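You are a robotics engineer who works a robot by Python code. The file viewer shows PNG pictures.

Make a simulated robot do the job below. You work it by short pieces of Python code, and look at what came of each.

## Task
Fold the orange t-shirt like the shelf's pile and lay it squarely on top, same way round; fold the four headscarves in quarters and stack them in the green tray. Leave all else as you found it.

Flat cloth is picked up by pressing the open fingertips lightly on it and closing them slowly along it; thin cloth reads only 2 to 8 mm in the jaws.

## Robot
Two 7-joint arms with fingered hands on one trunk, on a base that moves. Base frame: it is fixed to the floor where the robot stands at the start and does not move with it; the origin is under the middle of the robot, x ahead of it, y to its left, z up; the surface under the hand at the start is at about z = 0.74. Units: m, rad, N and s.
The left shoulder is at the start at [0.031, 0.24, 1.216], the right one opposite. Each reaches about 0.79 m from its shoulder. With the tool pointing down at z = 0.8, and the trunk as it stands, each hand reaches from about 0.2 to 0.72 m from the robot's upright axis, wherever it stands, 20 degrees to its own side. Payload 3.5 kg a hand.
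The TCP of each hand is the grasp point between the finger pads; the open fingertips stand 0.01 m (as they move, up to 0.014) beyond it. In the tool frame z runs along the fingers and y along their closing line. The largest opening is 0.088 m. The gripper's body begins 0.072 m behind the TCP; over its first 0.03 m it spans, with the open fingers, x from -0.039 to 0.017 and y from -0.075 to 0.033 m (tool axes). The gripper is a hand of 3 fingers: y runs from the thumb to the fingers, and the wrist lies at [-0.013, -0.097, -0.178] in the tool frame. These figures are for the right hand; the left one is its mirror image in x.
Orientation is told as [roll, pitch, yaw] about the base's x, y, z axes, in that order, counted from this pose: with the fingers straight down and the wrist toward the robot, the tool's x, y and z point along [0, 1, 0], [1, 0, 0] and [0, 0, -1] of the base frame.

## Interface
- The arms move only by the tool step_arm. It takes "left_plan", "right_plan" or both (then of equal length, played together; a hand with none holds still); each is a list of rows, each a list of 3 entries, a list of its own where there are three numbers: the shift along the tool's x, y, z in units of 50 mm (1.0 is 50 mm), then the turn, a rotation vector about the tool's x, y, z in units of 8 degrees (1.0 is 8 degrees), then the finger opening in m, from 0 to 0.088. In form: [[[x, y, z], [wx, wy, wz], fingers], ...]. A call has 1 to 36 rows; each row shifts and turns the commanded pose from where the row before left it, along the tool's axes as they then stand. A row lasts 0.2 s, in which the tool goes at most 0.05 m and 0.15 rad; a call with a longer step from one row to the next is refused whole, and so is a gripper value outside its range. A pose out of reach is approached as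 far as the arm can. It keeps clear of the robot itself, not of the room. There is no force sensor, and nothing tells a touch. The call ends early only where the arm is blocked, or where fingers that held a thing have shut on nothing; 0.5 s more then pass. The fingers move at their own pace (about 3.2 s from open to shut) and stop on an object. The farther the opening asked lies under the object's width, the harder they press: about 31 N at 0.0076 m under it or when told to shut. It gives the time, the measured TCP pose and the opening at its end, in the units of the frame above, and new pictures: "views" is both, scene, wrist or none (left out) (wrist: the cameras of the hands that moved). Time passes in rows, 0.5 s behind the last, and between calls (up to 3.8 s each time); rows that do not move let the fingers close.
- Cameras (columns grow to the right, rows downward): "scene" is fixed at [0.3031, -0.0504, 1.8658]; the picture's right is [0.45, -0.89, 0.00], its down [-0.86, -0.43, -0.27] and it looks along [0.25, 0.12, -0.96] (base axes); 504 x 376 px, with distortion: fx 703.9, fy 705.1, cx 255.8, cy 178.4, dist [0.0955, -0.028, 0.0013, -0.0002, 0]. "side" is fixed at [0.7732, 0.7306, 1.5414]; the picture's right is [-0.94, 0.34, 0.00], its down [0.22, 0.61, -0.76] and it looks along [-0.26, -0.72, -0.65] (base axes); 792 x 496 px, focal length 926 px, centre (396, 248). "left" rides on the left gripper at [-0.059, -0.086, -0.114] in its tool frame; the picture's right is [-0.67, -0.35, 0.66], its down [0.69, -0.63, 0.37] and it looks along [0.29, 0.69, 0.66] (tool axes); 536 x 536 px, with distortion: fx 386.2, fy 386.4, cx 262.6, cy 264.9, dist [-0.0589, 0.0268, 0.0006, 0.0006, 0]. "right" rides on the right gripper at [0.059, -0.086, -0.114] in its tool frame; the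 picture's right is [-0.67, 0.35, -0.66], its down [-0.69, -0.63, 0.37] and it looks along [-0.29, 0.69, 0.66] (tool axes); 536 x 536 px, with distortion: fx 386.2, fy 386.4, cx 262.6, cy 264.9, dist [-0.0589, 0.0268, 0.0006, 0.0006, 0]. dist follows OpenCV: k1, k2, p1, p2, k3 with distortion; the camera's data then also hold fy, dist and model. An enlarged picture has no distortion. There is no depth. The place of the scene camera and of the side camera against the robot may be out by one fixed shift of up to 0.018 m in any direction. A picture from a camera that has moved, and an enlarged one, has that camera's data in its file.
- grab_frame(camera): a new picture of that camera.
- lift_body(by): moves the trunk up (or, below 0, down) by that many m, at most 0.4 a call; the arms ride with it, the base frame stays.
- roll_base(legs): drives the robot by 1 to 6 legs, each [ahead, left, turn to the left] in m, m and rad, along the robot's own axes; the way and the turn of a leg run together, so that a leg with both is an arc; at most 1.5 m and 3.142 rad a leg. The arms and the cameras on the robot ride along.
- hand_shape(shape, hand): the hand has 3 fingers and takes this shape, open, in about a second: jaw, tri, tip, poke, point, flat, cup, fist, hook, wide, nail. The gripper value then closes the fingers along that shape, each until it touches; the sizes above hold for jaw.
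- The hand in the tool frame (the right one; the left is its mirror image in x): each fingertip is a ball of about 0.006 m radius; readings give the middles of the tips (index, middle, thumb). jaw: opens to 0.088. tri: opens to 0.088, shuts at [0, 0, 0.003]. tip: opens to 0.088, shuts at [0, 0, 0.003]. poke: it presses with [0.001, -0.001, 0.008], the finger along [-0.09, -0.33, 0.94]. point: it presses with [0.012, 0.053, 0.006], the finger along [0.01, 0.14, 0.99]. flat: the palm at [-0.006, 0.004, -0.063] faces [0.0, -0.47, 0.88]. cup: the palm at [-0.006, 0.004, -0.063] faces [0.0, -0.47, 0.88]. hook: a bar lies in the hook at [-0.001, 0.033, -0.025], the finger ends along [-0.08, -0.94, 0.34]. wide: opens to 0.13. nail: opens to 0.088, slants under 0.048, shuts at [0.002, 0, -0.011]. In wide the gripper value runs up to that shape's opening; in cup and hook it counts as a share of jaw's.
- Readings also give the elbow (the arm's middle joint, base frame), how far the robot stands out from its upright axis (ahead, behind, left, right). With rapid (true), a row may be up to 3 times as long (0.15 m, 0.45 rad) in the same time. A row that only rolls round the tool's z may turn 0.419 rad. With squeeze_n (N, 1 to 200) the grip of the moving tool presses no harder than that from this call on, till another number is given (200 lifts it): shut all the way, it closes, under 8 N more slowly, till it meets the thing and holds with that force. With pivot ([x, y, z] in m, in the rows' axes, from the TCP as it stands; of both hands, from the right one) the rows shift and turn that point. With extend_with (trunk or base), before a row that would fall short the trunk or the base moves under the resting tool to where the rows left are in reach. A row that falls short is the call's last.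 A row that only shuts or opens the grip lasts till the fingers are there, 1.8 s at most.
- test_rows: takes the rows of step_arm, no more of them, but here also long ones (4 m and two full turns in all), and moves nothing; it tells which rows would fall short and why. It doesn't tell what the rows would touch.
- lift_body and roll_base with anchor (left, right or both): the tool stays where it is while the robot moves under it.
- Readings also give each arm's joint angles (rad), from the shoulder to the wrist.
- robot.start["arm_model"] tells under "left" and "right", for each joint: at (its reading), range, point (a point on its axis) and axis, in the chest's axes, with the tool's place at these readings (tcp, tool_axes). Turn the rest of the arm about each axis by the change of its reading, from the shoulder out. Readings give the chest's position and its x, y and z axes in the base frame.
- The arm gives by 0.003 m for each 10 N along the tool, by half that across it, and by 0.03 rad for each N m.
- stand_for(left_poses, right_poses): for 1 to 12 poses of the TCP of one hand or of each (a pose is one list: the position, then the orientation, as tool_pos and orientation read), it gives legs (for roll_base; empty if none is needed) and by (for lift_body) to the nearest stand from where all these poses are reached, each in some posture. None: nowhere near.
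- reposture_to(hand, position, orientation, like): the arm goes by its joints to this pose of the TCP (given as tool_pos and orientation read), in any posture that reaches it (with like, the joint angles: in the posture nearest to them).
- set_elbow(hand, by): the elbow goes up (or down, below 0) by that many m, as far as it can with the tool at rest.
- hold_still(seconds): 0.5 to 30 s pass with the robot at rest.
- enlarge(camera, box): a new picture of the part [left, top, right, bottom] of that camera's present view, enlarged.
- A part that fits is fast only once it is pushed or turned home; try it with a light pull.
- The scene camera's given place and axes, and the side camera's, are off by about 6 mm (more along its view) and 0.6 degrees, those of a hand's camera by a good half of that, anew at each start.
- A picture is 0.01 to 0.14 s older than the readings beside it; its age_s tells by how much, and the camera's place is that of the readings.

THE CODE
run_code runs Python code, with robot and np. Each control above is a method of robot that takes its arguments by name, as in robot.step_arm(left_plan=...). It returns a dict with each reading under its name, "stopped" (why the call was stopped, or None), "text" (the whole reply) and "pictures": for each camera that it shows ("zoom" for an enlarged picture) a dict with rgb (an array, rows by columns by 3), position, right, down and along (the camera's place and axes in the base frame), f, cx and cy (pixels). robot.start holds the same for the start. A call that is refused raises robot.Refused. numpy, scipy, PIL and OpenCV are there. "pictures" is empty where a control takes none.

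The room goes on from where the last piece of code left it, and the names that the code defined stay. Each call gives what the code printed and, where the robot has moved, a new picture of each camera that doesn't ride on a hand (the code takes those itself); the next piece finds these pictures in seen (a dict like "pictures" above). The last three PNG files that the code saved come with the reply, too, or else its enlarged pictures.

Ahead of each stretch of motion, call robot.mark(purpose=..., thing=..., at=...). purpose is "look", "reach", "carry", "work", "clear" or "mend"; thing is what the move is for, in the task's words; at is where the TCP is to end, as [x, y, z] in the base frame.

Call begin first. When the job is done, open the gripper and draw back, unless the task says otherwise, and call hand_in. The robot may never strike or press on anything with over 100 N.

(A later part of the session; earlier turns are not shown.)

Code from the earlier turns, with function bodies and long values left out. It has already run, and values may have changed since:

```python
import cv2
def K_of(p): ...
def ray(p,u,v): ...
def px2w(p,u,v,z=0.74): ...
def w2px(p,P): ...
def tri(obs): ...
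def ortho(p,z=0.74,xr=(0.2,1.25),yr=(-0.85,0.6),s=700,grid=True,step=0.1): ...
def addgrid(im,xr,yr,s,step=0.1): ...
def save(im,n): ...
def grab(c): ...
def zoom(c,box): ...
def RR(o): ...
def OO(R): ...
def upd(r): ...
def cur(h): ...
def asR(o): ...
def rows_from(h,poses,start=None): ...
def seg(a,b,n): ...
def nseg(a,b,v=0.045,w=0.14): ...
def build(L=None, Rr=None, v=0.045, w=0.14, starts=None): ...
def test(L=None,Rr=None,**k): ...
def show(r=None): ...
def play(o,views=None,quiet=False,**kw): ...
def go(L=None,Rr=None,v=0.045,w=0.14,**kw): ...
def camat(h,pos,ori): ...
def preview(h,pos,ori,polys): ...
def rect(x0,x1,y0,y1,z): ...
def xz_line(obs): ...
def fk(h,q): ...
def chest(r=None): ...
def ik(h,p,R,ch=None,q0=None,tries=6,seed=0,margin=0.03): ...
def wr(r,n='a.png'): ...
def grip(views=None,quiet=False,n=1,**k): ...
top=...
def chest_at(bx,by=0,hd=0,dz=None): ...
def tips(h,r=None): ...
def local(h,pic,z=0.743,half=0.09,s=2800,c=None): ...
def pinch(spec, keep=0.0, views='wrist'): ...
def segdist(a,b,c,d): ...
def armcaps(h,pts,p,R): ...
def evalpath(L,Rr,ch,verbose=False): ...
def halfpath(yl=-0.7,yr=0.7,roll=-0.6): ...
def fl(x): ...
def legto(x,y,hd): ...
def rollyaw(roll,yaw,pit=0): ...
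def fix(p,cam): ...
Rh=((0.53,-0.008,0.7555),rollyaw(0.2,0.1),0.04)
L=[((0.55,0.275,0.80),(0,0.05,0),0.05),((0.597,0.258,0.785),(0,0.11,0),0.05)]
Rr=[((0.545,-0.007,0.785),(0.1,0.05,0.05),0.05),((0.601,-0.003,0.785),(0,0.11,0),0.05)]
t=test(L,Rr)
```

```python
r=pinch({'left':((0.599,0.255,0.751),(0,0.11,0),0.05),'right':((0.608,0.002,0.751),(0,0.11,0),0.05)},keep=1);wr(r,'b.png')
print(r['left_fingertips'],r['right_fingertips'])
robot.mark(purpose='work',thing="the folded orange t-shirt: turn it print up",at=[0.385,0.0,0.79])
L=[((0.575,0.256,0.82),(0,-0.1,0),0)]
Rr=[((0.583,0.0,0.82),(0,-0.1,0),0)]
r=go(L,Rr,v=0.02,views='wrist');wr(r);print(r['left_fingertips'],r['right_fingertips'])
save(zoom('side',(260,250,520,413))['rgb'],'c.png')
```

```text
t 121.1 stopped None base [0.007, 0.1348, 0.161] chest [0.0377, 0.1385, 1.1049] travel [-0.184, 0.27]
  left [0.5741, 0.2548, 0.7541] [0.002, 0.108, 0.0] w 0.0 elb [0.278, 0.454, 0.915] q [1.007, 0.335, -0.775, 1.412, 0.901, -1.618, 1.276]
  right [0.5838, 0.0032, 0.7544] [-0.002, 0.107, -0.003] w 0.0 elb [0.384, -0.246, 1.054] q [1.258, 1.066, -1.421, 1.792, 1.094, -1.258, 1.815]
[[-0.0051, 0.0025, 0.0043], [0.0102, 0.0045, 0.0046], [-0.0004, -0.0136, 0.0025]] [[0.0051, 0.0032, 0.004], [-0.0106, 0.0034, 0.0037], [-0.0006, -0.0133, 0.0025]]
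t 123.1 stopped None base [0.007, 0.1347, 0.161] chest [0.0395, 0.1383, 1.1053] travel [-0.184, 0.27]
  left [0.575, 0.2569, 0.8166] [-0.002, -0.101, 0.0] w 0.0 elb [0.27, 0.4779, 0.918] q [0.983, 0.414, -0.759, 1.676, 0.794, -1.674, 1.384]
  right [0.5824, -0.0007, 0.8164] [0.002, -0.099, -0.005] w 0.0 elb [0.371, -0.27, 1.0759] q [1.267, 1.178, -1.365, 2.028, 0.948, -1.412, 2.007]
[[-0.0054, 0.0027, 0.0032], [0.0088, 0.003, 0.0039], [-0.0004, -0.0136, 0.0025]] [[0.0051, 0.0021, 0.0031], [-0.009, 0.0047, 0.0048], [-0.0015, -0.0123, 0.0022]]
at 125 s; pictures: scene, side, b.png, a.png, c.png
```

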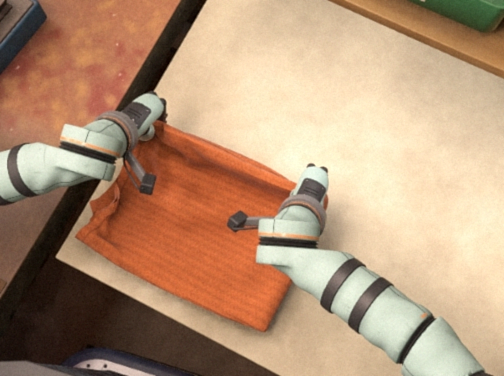

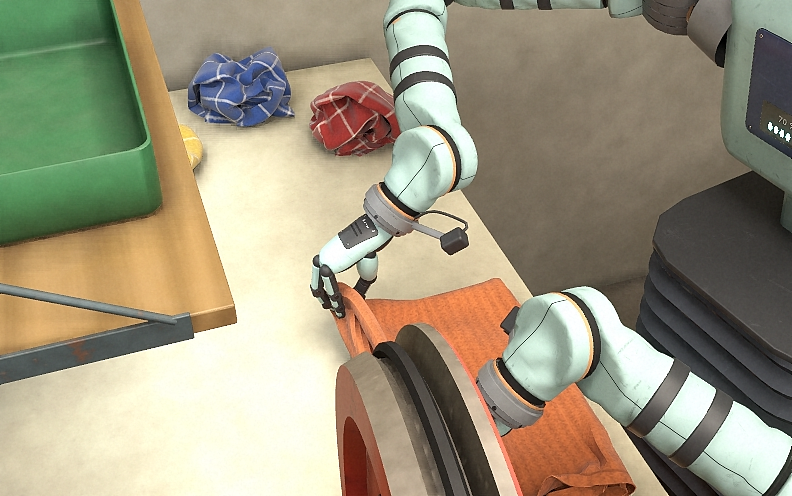

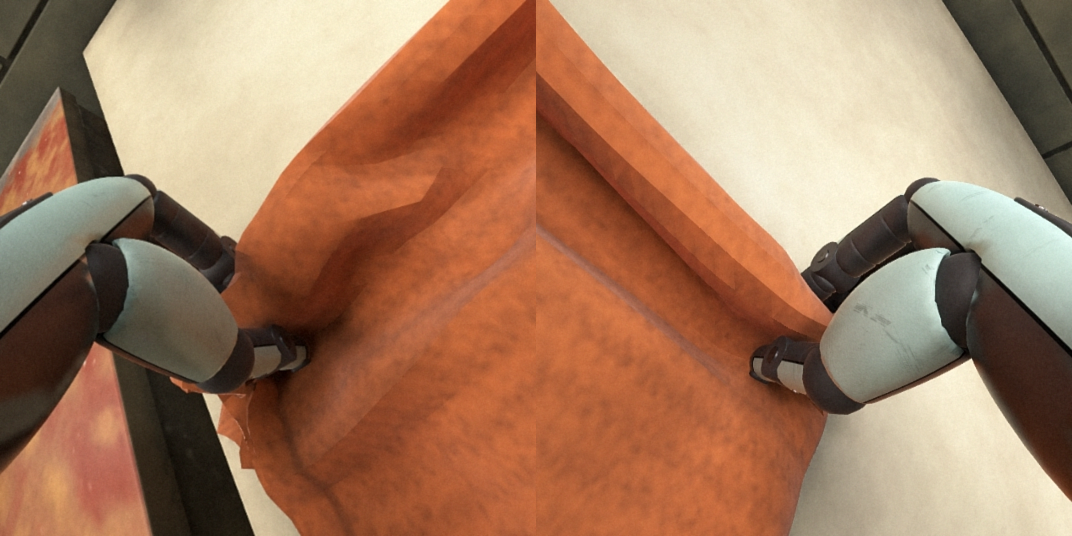

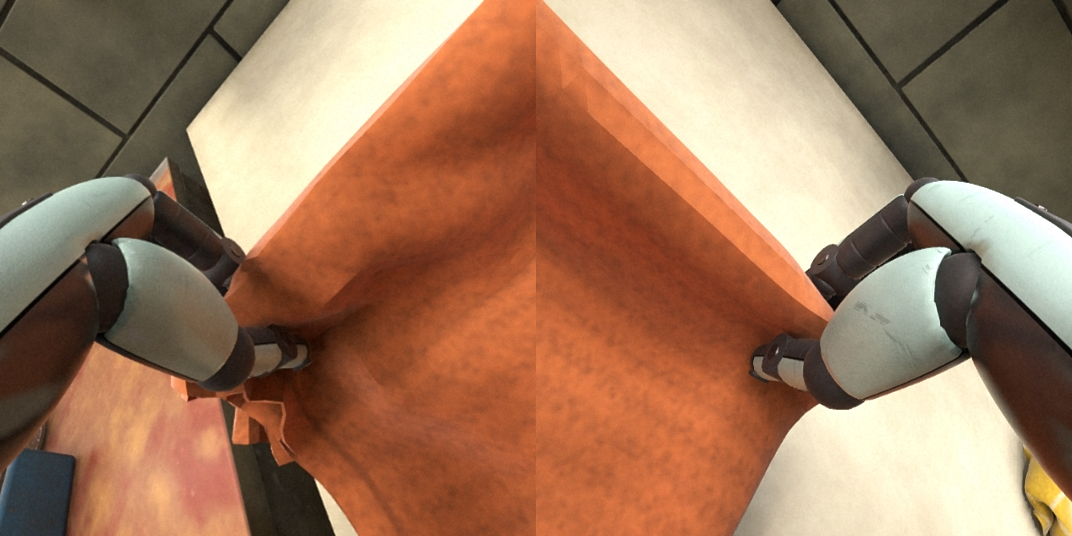

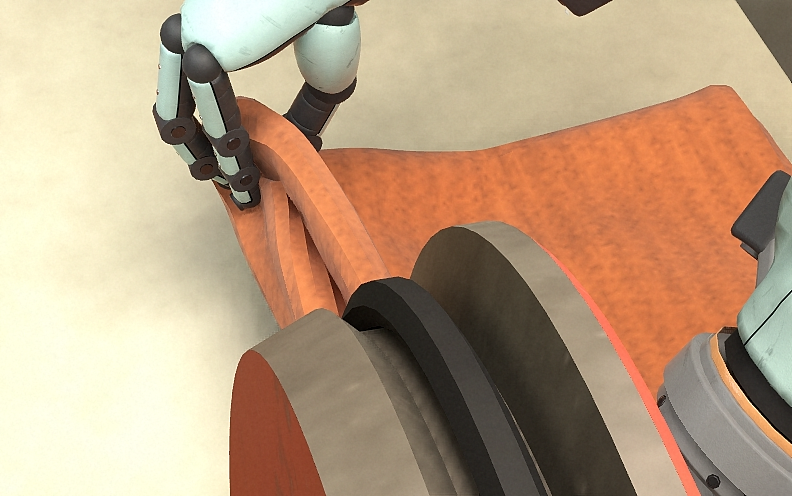

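```python
L=[((0.565,0.25,0.92),(0,-0.5,0),0),((0.575,0.225,1.04),(0,-0.9,0.05),0)]
Rr=[((0.572,-0.008,0.92),(0,-0.5,0),0),((0.592,-0.033,1.04),(0,-0.9,0.05),0)]
t=test(L,Rr)
if 'every row is in reach' in t['text']:
    r=go(L,Rr,v=0.03,views='wrist');wr(r);print(r['left_fingertips'],r['right_fingertips'],r['stands out'])
```

```text
every row is in reach
left fingertips at the last pose, as now bent (base frame): [[0.579, 0.22, 1.039], [0.579, 0.234, 1.041], [0.569, 0.225, 1.028]]
right fingertips at the last pose, as now bent (base frame): [[0.595, -0.028, 1.039], [0.599, -0.042, 1.04], [0.586, -0.036, 1.029]]
t 131.7 stopped None base [0.007, 0.1347, 0.161] chest [0.0394, 0.138, 1.1048] travel [-0.184, 0.27]
  left [0.5749, 0.2246, 1.04] [0.0, -0.904, 0.052] w 0.0 elb [0.295, 0.472, 0.946] q [1.103, 0.417, -0.799, 2.053, 0.187, -1.747, 1.587]
  right [0.5918, -0.0334, 1.0391] [0.0, -0.901, 0.056] w 0.0 elb [0.313, -0.326, 1.143] q [1.33, 1.52, -1.257, 2.433, 0.384, -1.606, 2.276]
[[-0.0054, 0.0027, 0.0032], [0.01, 0.005, 0.0046], [-0.0007, -0.0127, 0.0031]] [[0.0052, 0.0025, 0.0036], [-0.0101, 0.0045, 0.0056], [-0.0019, -0.0104, 0.0022]] [0.59, 0.25, 0.35, 0.57]
at 132 s; pictures: scene, side, a.png
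```

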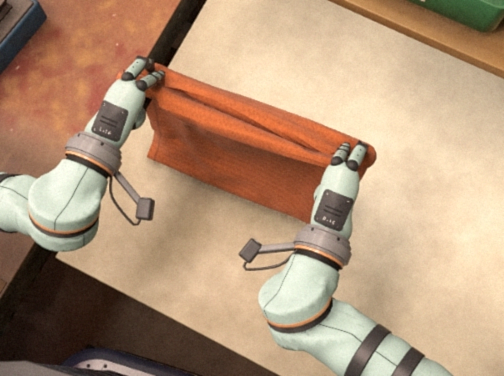

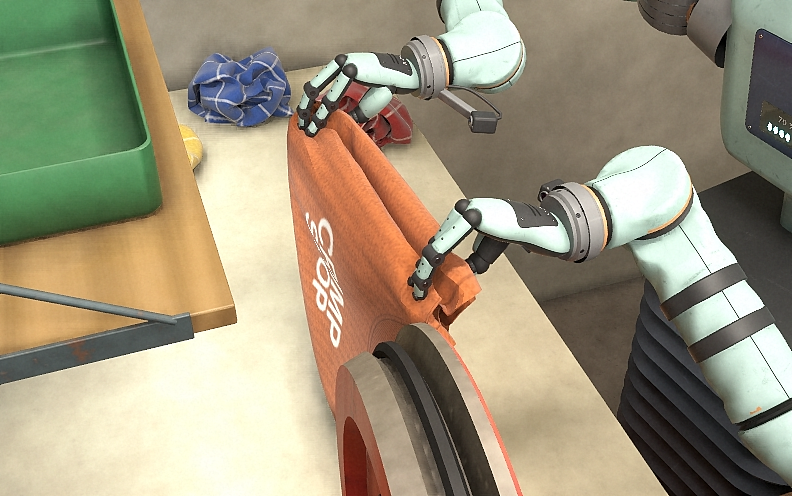

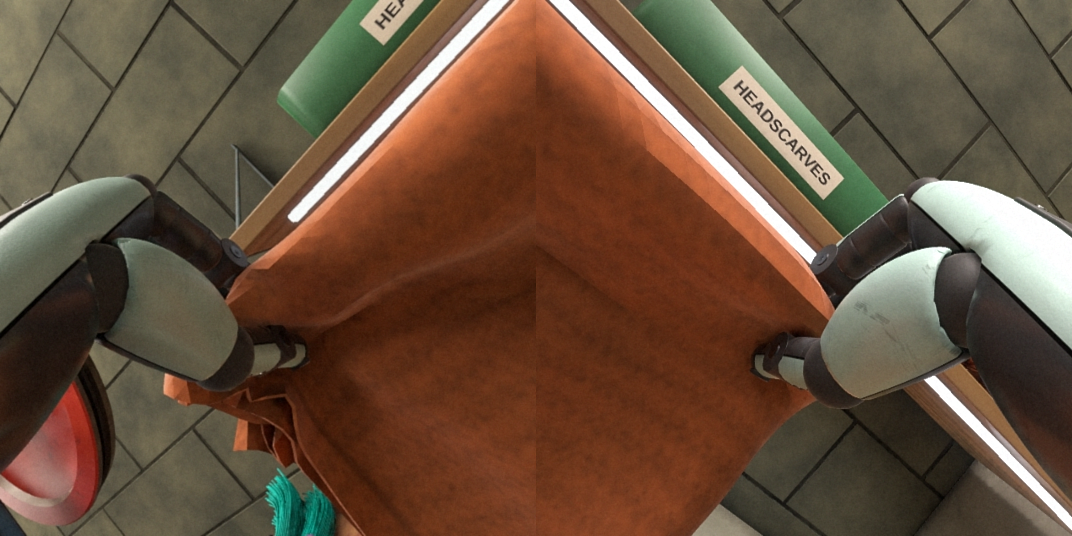

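```python
sc=fix(grab('scene'),'scene');sd=fix(grab('side'),'side')
for z in (0.77,0.79,0.81): print(z,px2w(sc,148,157,z),px2w(sc,310,222,z))
robot.mark(purpose='carry',thing="the folded orange t-shirt to the shelf's pile",at=[0.775,-0.41,1.185])
r=upd(robot.lift_body(by=0.2));show(r);print(r['chest axes'],r['stands out'])
```

```text
0.77 [0.5348 0.2559 0.77  ] [ 0.5563 -0.0265  0.77  ]
0.79 [0.5306 0.2502 0.79  ] [ 0.5516 -0.0271  0.79  ]
0.81 [0.5263 0.2445 0.81  ] [ 0.547  -0.0277  0.81  ]
t 135.6 stopped None base [0.007, 0.1347, 0.161] chest [-0.0144, 0.1284, 1.3102] travel [-0.384, 0.07]
  left [0.5747, 0.2246, 1.2383] [0.007, -0.902, 0.044] w 0.0 elb [0.187, 0.339, 1.084] q [0.66, -0.113, -0.368, 1.819, -0.188, -1.18, 0.813]
  right [0.5932, -0.0335, 1.2376] [0.005, -0.902, 0.049] w 0.0 elb [0.258, -0.286, 1.166] q [0.55, 0.911, -0.419, 2.171, 0.244, -1.354, 1.477]
[[0.9862, 0.1648, -0.0167], [-0.1648, 0.9863, 0.0013], [0.0167, 0.0015, 0.9999]] [0.59, 0.25, 0.31, 0.53]
at 136 s; pictures: scene, side
```

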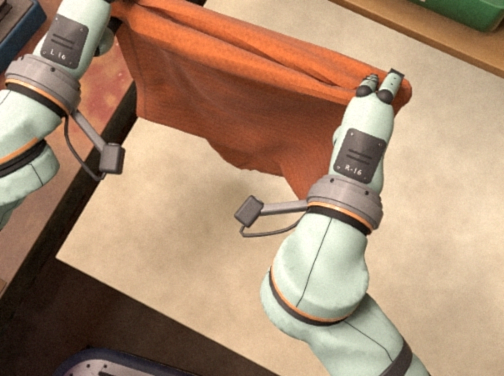

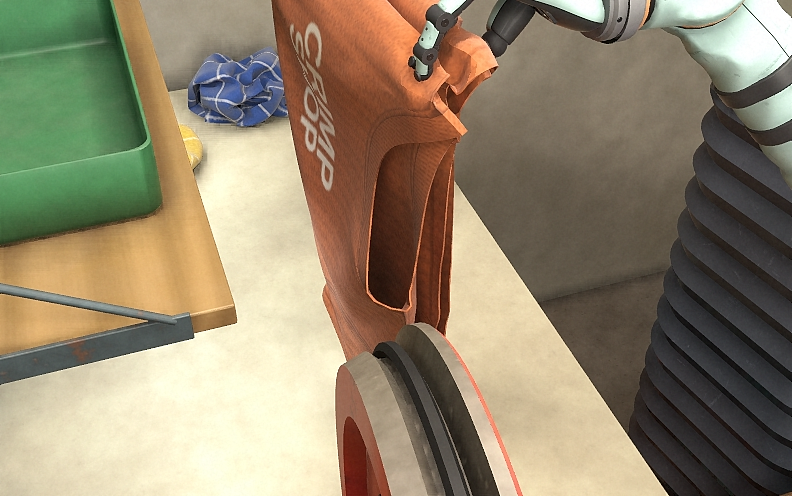

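```python
ZS=zoom('scene',(90,0,390,225));save(ZS['rgb'],'a.png')
ZD=zoom('side',(200,110,600,400));save(ZD['rgb'],'b.png')
save(np.hstack([grab('left')['rgb'],grab('right')['rgb']]),'c.png')
```

```text
at 137 s; pictures: a.png, b.png, c.png
```

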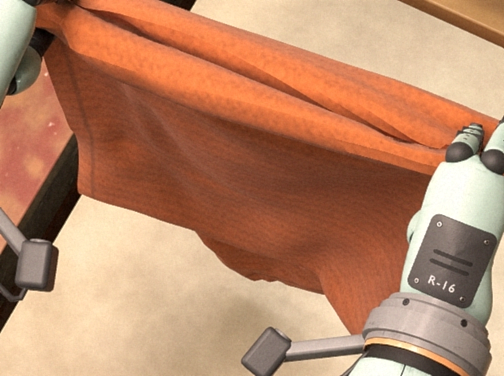

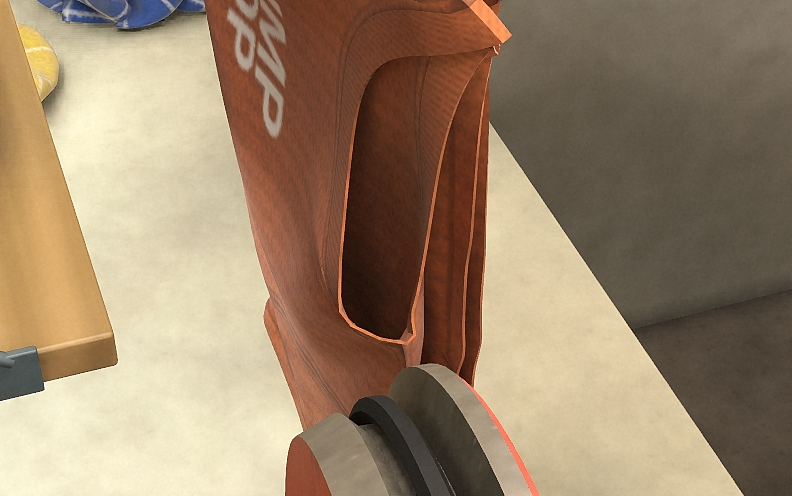

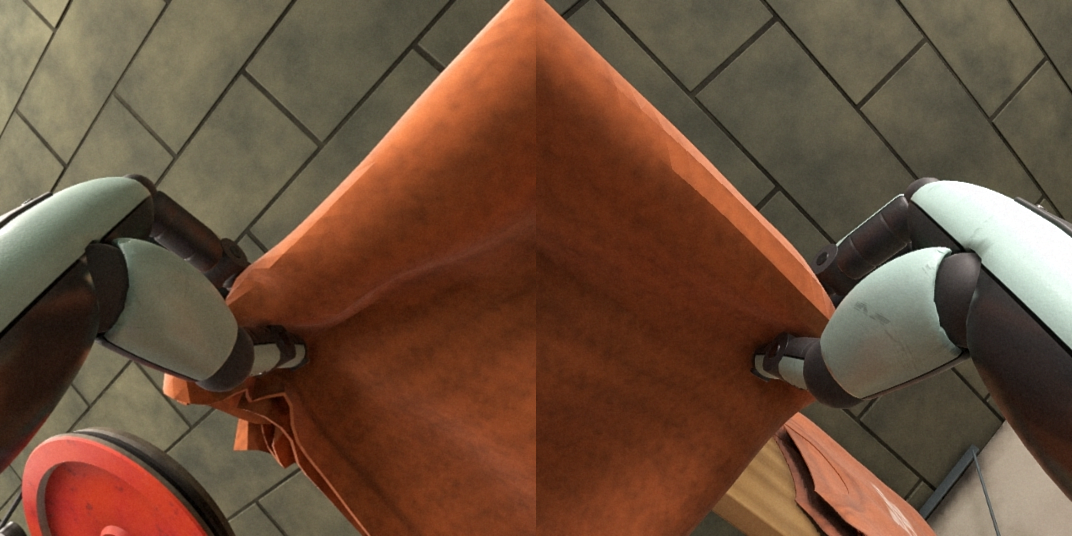

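```python
robot.mark(purpose='mend',thing="the orange t-shirt: lay it back to refold the sleeve that slid out",at=[0.77,0.145,0.765])
r=upd(robot.roll_base(legs=[legto(-0.235,0.11,0.06)]));show(r)
save(np.hstack([cv2.resize(grab('scene')['rgb'],(665,496)),grab('side')['rgb']]),'a.png')
r=upd(robot.lift_body(by=-0.2));show(r)
```

```text
t 139.1 stopped None base [-0.2278, 0.1102, 0.07] chest [-0.2521, 0.1052, 1.31] travel [-0.384, 0.07]
  left [0.3439, 0.1449, 1.2405] [0.007, -0.906, -0.051] w 0.0 elb [-0.028, 0.296, 1.084] q [0.663, -0.113, -0.367, 1.819, -0.188, -1.18, 0.813]
  right [0.337, -0.1138, 1.2397] [0.007, -0.904, -0.047] w 0.0 elb [-0.018, -0.333, 1.166] q [0.55, 0.913, -0.419, 2.173, 0.246, -1.356, 1.477]
t 143.9 stopped None base [-0.2276, 0.1103, 0.07] chest [-0.1958, 0.1102, 1.1046] travel [-0.184, 0.27]
  left [0.3445, 0.1452, 1.0421] [0.002, -0.909, -0.045] w 0.0 elb [0.06, 0.373, 0.895] q [0.944, 0.215, -0.62, 2.049, 0.023, -1.606, 1.265]
  right [0.3376, -0.1127, 1.041] [0.002, -0.909, -0.042] w 0.0 elb [-0.001, -0.21, 0.84] q [0.515, 0.372, 0.045, 2.395, 0.314, -1.431, 0.796]
at 144 s; pictures: scene, side, a.png
```

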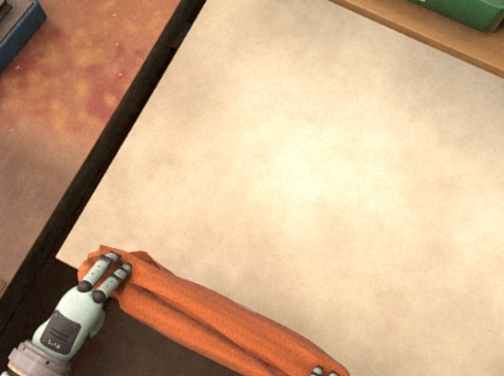

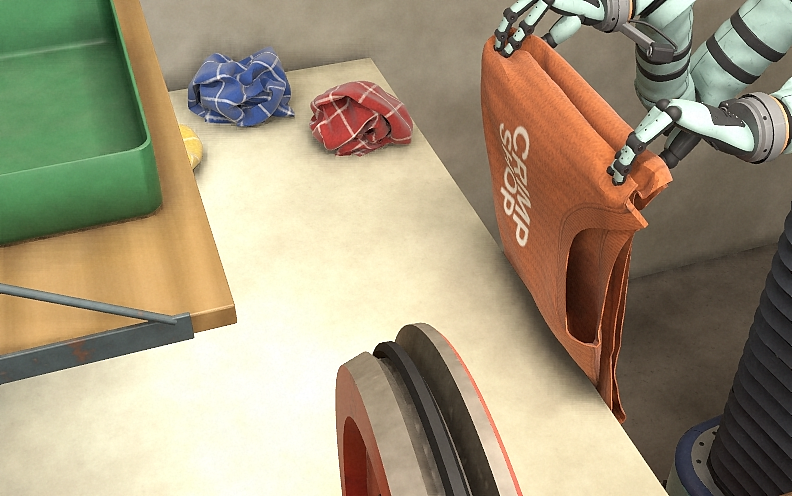

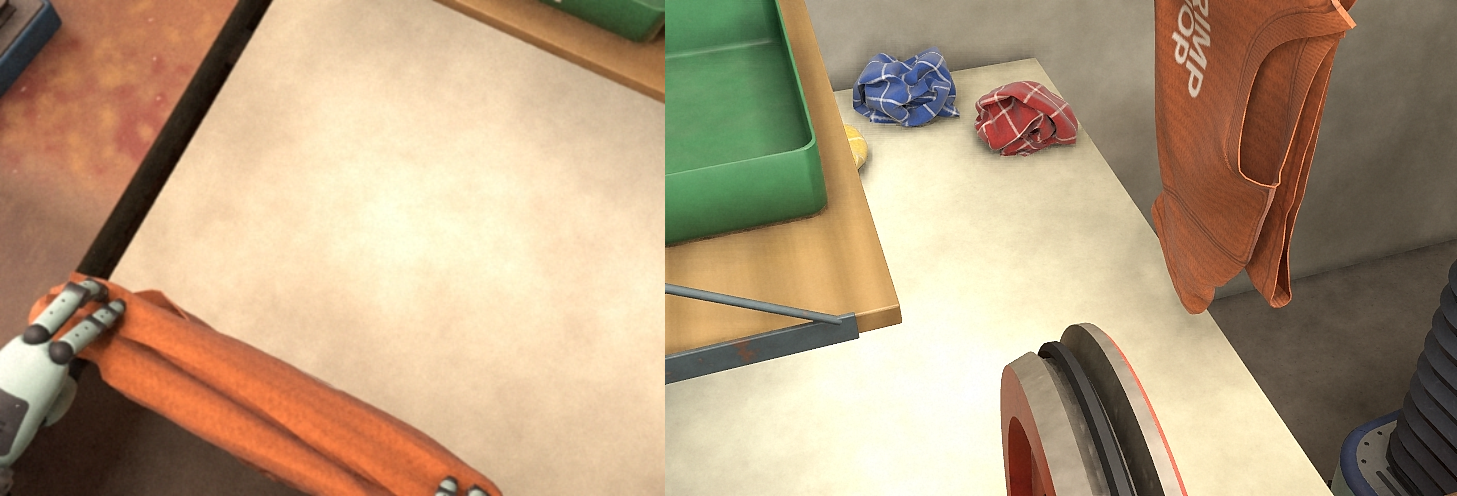

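```python
L=[((0.42,0.146,0.97),(0,-0.7,0),0),((0.485,0.146,0.87),(0,-0.35,0),0)]
Rr=[((0.42,-0.113,0.97),(0,-0.7,0),0),((0.485,-0.113,0.87),(0,-0.35,0),0)]
t=test(L,Rr)
if 'every row is in reach' in t['text']:
    r=go(L,Rr,v=0.03)
    i1=grab('side')['rgb']
    r=upd(robot.roll_base(legs=[legto(0.02,0.11,0.07)]));show(r)
    save(i1,'a.png')
```

```text
every row is in reach
left fingertips at the last pose, as now bent (base frame): [[0.489, 0.141, 0.864], [0.492, 0.156, 0.864], [0.475, 0.146, 0.86]]
right fingertips at the last pose, as now bent (base frame): [[0.489, -0.108, 0.865], [0.492, -0.124, 0.863], [0.476, -0.116, 0.862]]
t 148.0 stopped None base [-0.2276, 0.1103, 0.07] chest [-0.1941, 0.1101, 1.1049] travel [-0.184, 0.27]
  left [0.486, 0.1457, 0.8668] [0.004, -0.354, 0.0] w 0.0 elb [0.108, 0.336, 0.96] q [1.216, 0.157, -0.618, 1.091, 0.361, -1.26, 1.204]
  right [0.4853, -0.1133, 0.8671] [0.002, -0.344, -0.005] w 0.0 elb [0.076, -0.194, 0.89] q [0.803, 0.405, -0.019, 1.508, 0.529, -1.325, 0.681]
t 151.2 stopped None base [0.0078, 0.1065, 0.062] chest [0.044, 0.1088, 1.1049] travel [-0.184, 0.27]
  left [0.7241, 0.1395, 0.8671] [0.0, -0.346, -0.005] w 0.0 elb [0.348, 0.332, 0.961] q [1.22, 0.155, -0.614, 1.087, 0.372, -1.265, 1.201]
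  right [0.7217, -0.1191, 0.8673] [0.002, -0.346, -0.01] w 0.0 elb [0.312, -0.197, 0.889] q [0.801, 0.405, -0.019, 1.51, 0.529, -1.326, 0.681]
at 151 s; pictures: scene, side, a.png
```

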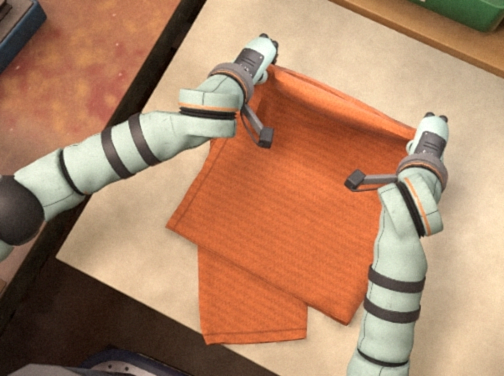

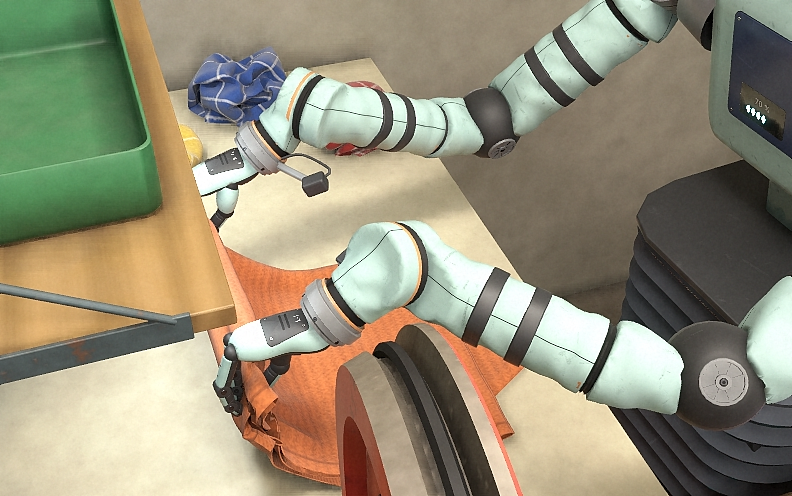

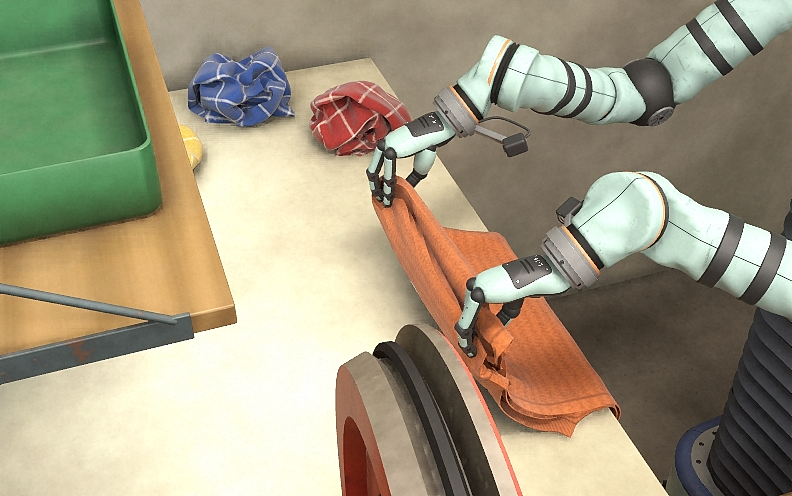

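```python
L=[((0.745,0.140,0.82),(0,-0.15,0),0),((0.762,0.140,0.766),(0,0.1,0),0)]
Rr=[((0.743,-0.119,0.82),(0,-0.15,0),0),((0.760,-0.119,0.766),(0,0.1,0),0)]
t=test(L,Rr)
if 'every row is in reach' not in t['text']:
    L[1]=((0.755,0.140,0.766),(0,0.0,0),0);Rr[1]=((0.753,-0.119,0.766),(0,0.0,0),0);t=test(L,Rr)
if 'every row is in reach' in t['text']:
    r=go(L,Rr,v=0.025,views='wrist');wr(r);top('c.png',z=0.748,xr=(0.25,0.9),yr=(-0.3,0.35),s=1300)
```

```text
left hand would fall short: row 3, 4 (row 3: the arm is stretched; short by 0.022 m and 0.087 rad; the last pose is in reach with the trunk moved by -0.1 m; with extend_with the robot looks for a place from which the rows are in reach)
left fingertips at the last pose, as now bent (base frame): [[0.763, 0.135, 0.763], [0.765, 0.15, 0.761], [0.748, 0.14, 0.765]]
right fingertips at the last pose, as now bent (base frame): [[0.761, -0.113, 0.763], [0.763, -0.129, 0.761], [0.747, -0.121, 0.764]]
left hand would fall short: row 3, 4 (row 3: the arm is stretched; short by 0.018 m and 0.052 rad; the last pose is in reach with the trunk moved by -0.15 m; with extend_with the robot looks for a place from which the rows are in reach)
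left fingertips at the last pose, as now bent (base frame): [[0.757, 0.135, 0.764], [0.759, 0.15, 0.762], [0.742, 0.14, 0.764]]
right fingertips at the last pose, as now bent (base frame): [[0.754, -0.113, 0.763], [0.756, -0.129, 0.761], [0.74, -0.121, 0.763]]
at 151 s; pictures: scene, side
```

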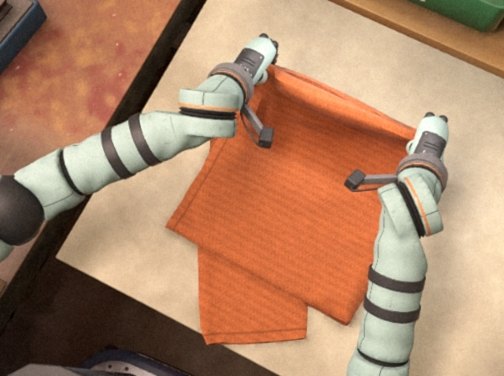

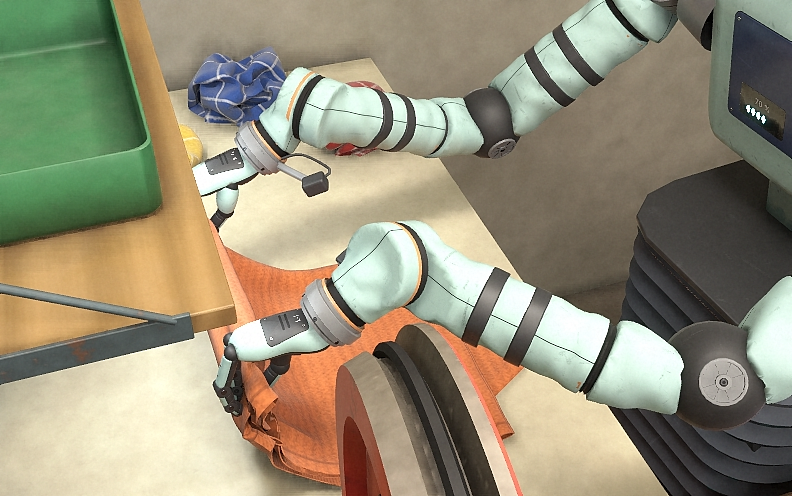

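```python
top('c.png',z=0.748,xr=(0.25,0.9),yr=(-0.3,0.35),s=1300)
save(zoom('side',(200,300,560,496))['rgb'],'a.png')
```

```text
at 151 s; pictures: c.png, a.png
```

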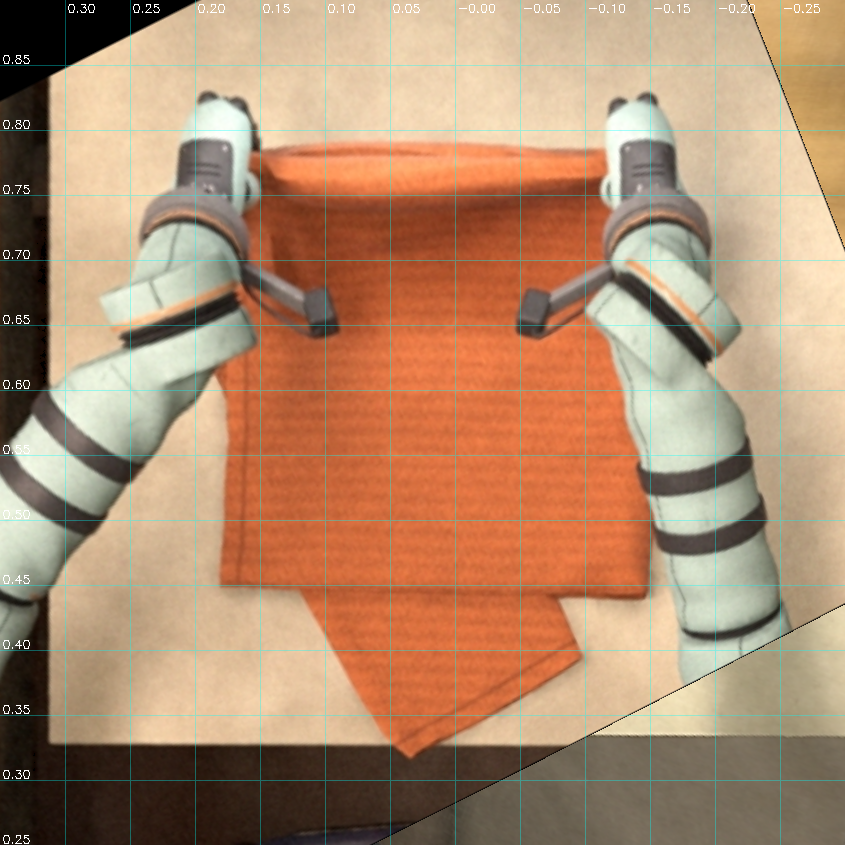

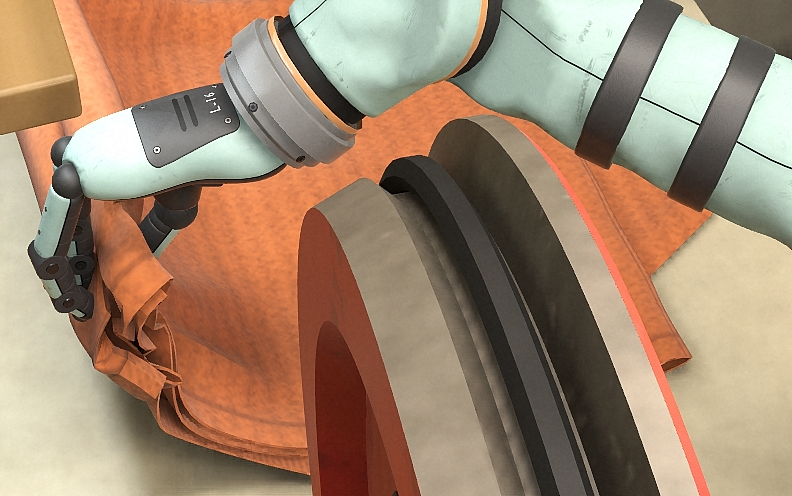

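```python
robot.mark(purpose='mend',thing="the orange t-shirt: turn the unfolded side under by draping",at=[0.37,0.01,0.775])
def both(pts,yl,yr,g=0):
    return [((x,yl,z),(0,p,0),g) for x,z,p in pts],[((x,yr,z),(0,p,0),g) for x,z,p in pts]
L,Rr=both([(0.70,0.93,-0.7),(0.665,1.0,-1.05)],0.140,-0.119)
t=test(L,Rr)
if 'every row is in reach' in t['text']:
    r=go(L,Rr,v=0.035)
    r=upd(robot.roll_base(legs=[legto(-0.19,0.1065,0.062)]));show(r)
    L,Rr=both([(0.51,1.09,-1.07)],0.140,-0.119)
    t=test(L,Rr)
    if 'every row is in reach' in t['text']:
        r=go(L,Rr,v=0.03);top('c.png',z=0.745,xr=(0.25,0.75),yr=(-0.3,0.35),s=1300)
```

```text
every row is in reach
left fingertips at the last pose, as now bent (base frame): [[0.668, 0.135, 1.001], [0.671, 0.15, 1.001], [0.661, 0.14, 0.988]]
right fingertips at the last pose, as now bent (base frame): [[0.668, -0.113, 1.0], [0.671, -0.129, 1.0], [0.661, -0.121, 0.987]]
t 153.1 stopped None base [0.0077, 0.1065, 0.062] chest [0.043, 0.109, 1.1049] travel [-0.184, 0.27]
  left [0.6647, 0.1401, 1.0002] [-0.003, -1.045, 0.0] w 0.0 elb [0.313, 0.381, 0.912] q [1.007, 0.274, -0.726, 1.674, -0.326, -1.258, 1.517]
  right [0.6648, -0.1186, 0.9998] [0.002, -1.044, -0.005] w 0.0 elb [0.239, -0.21, 0.842] q [0.529, 0.367, 0.016, 1.998, 0.014, -0.803, 0.702]
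t 155.6 stopped None base [-0.1892, 0.1048, 0.061] chest [-0.1561, 0.1083, 1.1049] travel [-0.184, 0.27]
  left [0.4662, 0.1359, 0.9994] [-0.002, -1.044, -0.005] w 0.0 elb [0.115, 0.379, 0.912] q [1.007, 0.274, -0.726, 1.672, -0.326, -1.258, 1.517]
  right [0.4647, -0.1228, 0.9991] [0.0, -1.042, -0.01] w 0.0 elb [0.038, -0.211, 0.842] q [0.529, 0.367, 0.016, 1.997, 0.012, -0.805, 0.702]
every row is in reach
left fingertips at the last pose, as now bent (base frame): [[0.513, 0.135, 1.091], [0.516, 0.15, 1.093], [0.506, 0.141, 1.079]]
right fingertips at the last pose, as now bent (base frame): [[0.514, -0.113, 1.091], [0.516, -0.129, 1.091], [0.506, -0.121, 1.079]]
t 157.8 stopped None base [-0.1891, 0.1048, 0.061] chest [-0.1556, 0.1082, 1.1047] travel [-0.184, 0.27]
  left [0.5093, 0.1401, 1.0903] [-0.003, -1.07, 0.005] w 0.0 elb [0.155, 0.366, 0.97] q [1.225, 0.281, -0.627, 1.55, -0.164, -1.237, 1.414]
  right [0.5094, -0.1187, 1.0902] [-0.004, -1.066, 0.0] w 0.0 elb [0.112, -0.21, 0.895] q [0.806, 0.44, 0.04, 1.874, 0.178, -0.951, 0.681]
at 159 s; pictures: scene, side, c.png
```

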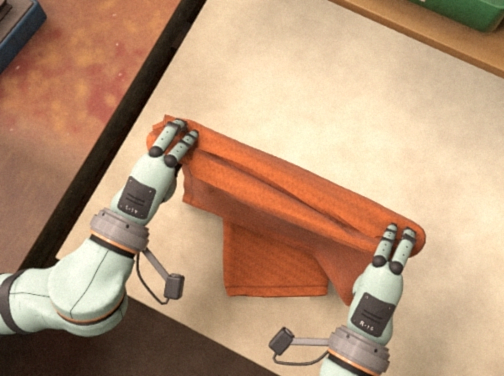

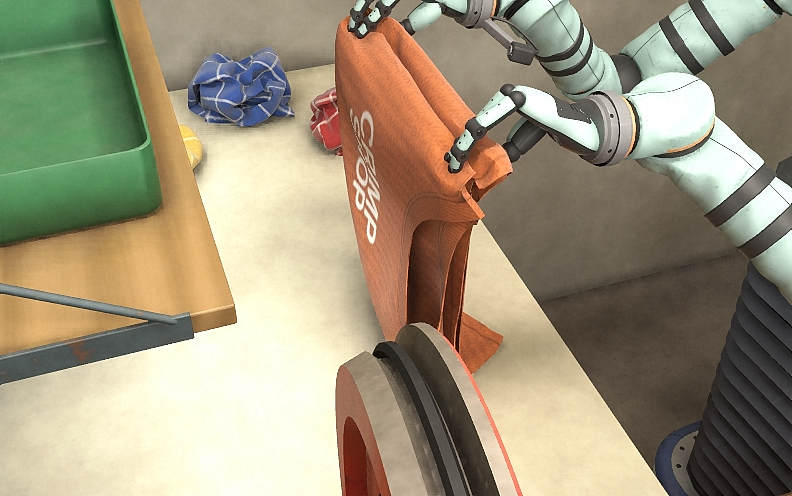

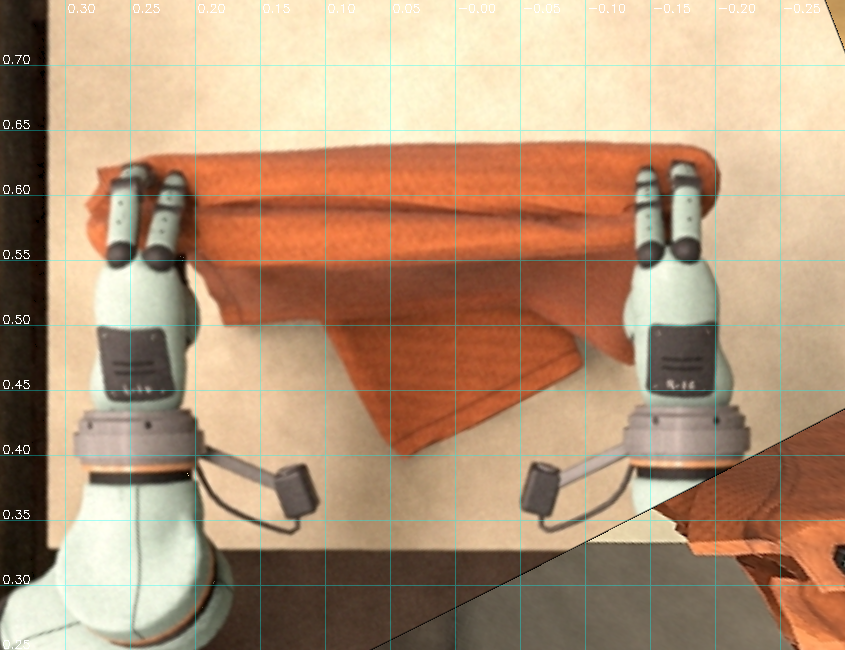

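```python
L,Rr=both([(0.534,1.04,-1.07),(0.534,0.97,-1.07),(0.50,0.905,-1.07),(0.45,0.85,-1.07)],0.140,-0.119)
t=test(L,Rr)
if 'every row is in reach' in t['text']:
    r=go(L,Rr,v=0.03);top('c.png',z=0.755,xr=(0.25,0.75),yr=(-0.3,0.35),s=1300)
```

```text
every row is in reach
left fingertips at the last pose, as now bent (base frame): [[0.454, 0.136, 0.851], [0.457, 0.151, 0.853], [0.447, 0.142, 0.839]]
right fingertips at the last pose, as now bent (base frame): [[0.456, -0.113, 0.851], [0.458, -0.129, 0.851], [0.449, -0.121, 0.839]]
t 162.5 stopped None base [-0.189, 0.1048, 0.061] chest [-0.1566, 0.1085, 1.1046] travel [-0.184, 0.27]
  left [0.4501, 0.1408, 0.8502] [-0.005, -1.07, 0.005] w 0.0 elb [0.067, 0.379, 0.865] q [0.812, 0.237, -0.881, 1.422, -0.799, -1.129, 1.932]
  right [0.4513, -0.1187, 0.8498] [0.005, -1.072, -0.007] w 0.0 elb [-0.036, -0.149, 0.803] q [0.314, 0.096, 0.089, 1.73, -0.431, -0.166, 0.585]
at 164 s; pictures: scene, side, c.png
```

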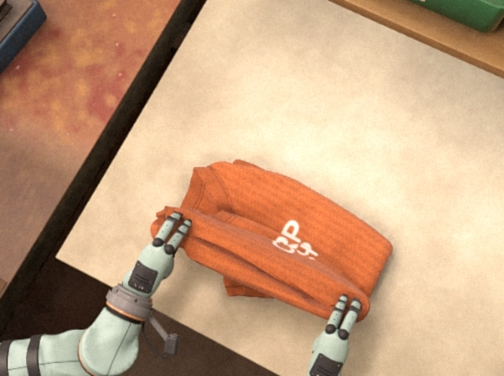

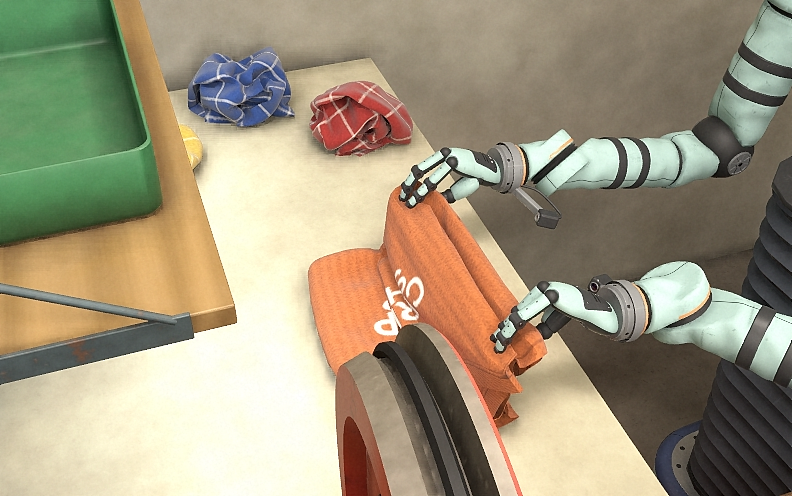

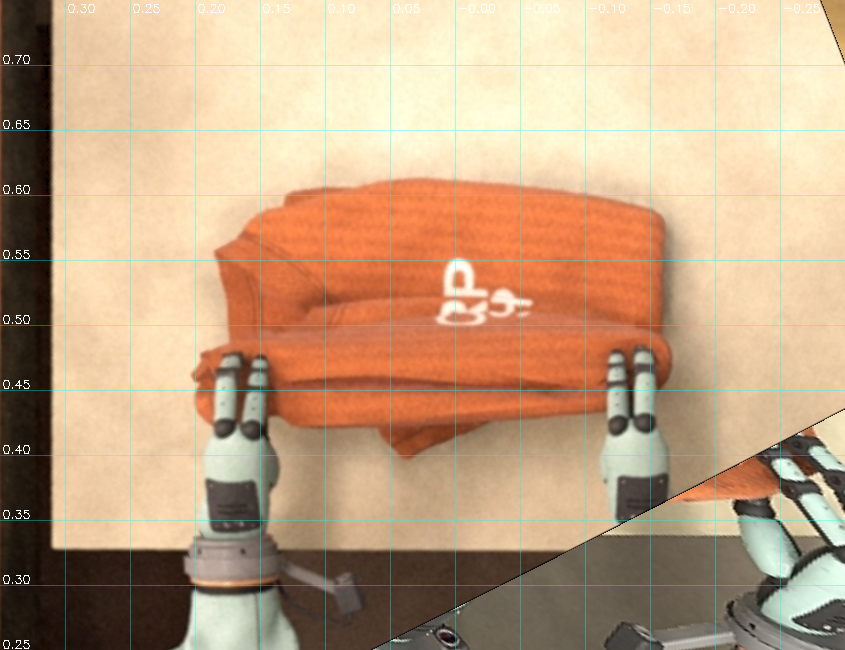

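```python
L,Rr=both([(0.405,0.815,-1.07),(0.372,0.778,-1.07)],0.140,-0.119)
t=test(L,Rr)
if 'every row is in reach' in t['text']:
    r=go(L,Rr,v=0.025,views='wrist');wr(r);top('c.png',z=0.76,xr=(0.25,0.75),yr=(-0.3,0.35),s=1300)
```

```text
every row is in reach
left fingertips at the last pose, as now bent (base frame): [[0.376, 0.136, 0.778], [0.379, 0.151, 0.78], [0.369, 0.142, 0.766]]
right fingertips at the last pose, as now bent (base frame): [[0.377, -0.114, 0.779], [0.379, -0.13, 0.779], [0.37, -0.122, 0.767]]
t 166.7 stopped None base [-0.189, 0.1048, 0.061] chest [-0.1572, 0.1085, 1.1047] travel [-0.184, 0.27]
  left [0.3722, 0.1405, 0.7787] [-0.005, -1.07, 0.005] w 0.0 elb [0.009, 0.388, 0.83] q [0.607, 0.241, -0.993, 1.471, -0.986, -1.232, 2.094]
  right [0.3724, -0.1199, 0.7781] [-0.007, -1.073, 0.012] w 0.0 elb [-0.119, -0.12, 0.796] q [0.061, -0.04, 0.12, 1.756, -0.552, 0.138, 0.457]
at 167 s; pictures: scene, side, a.png, c.png
```

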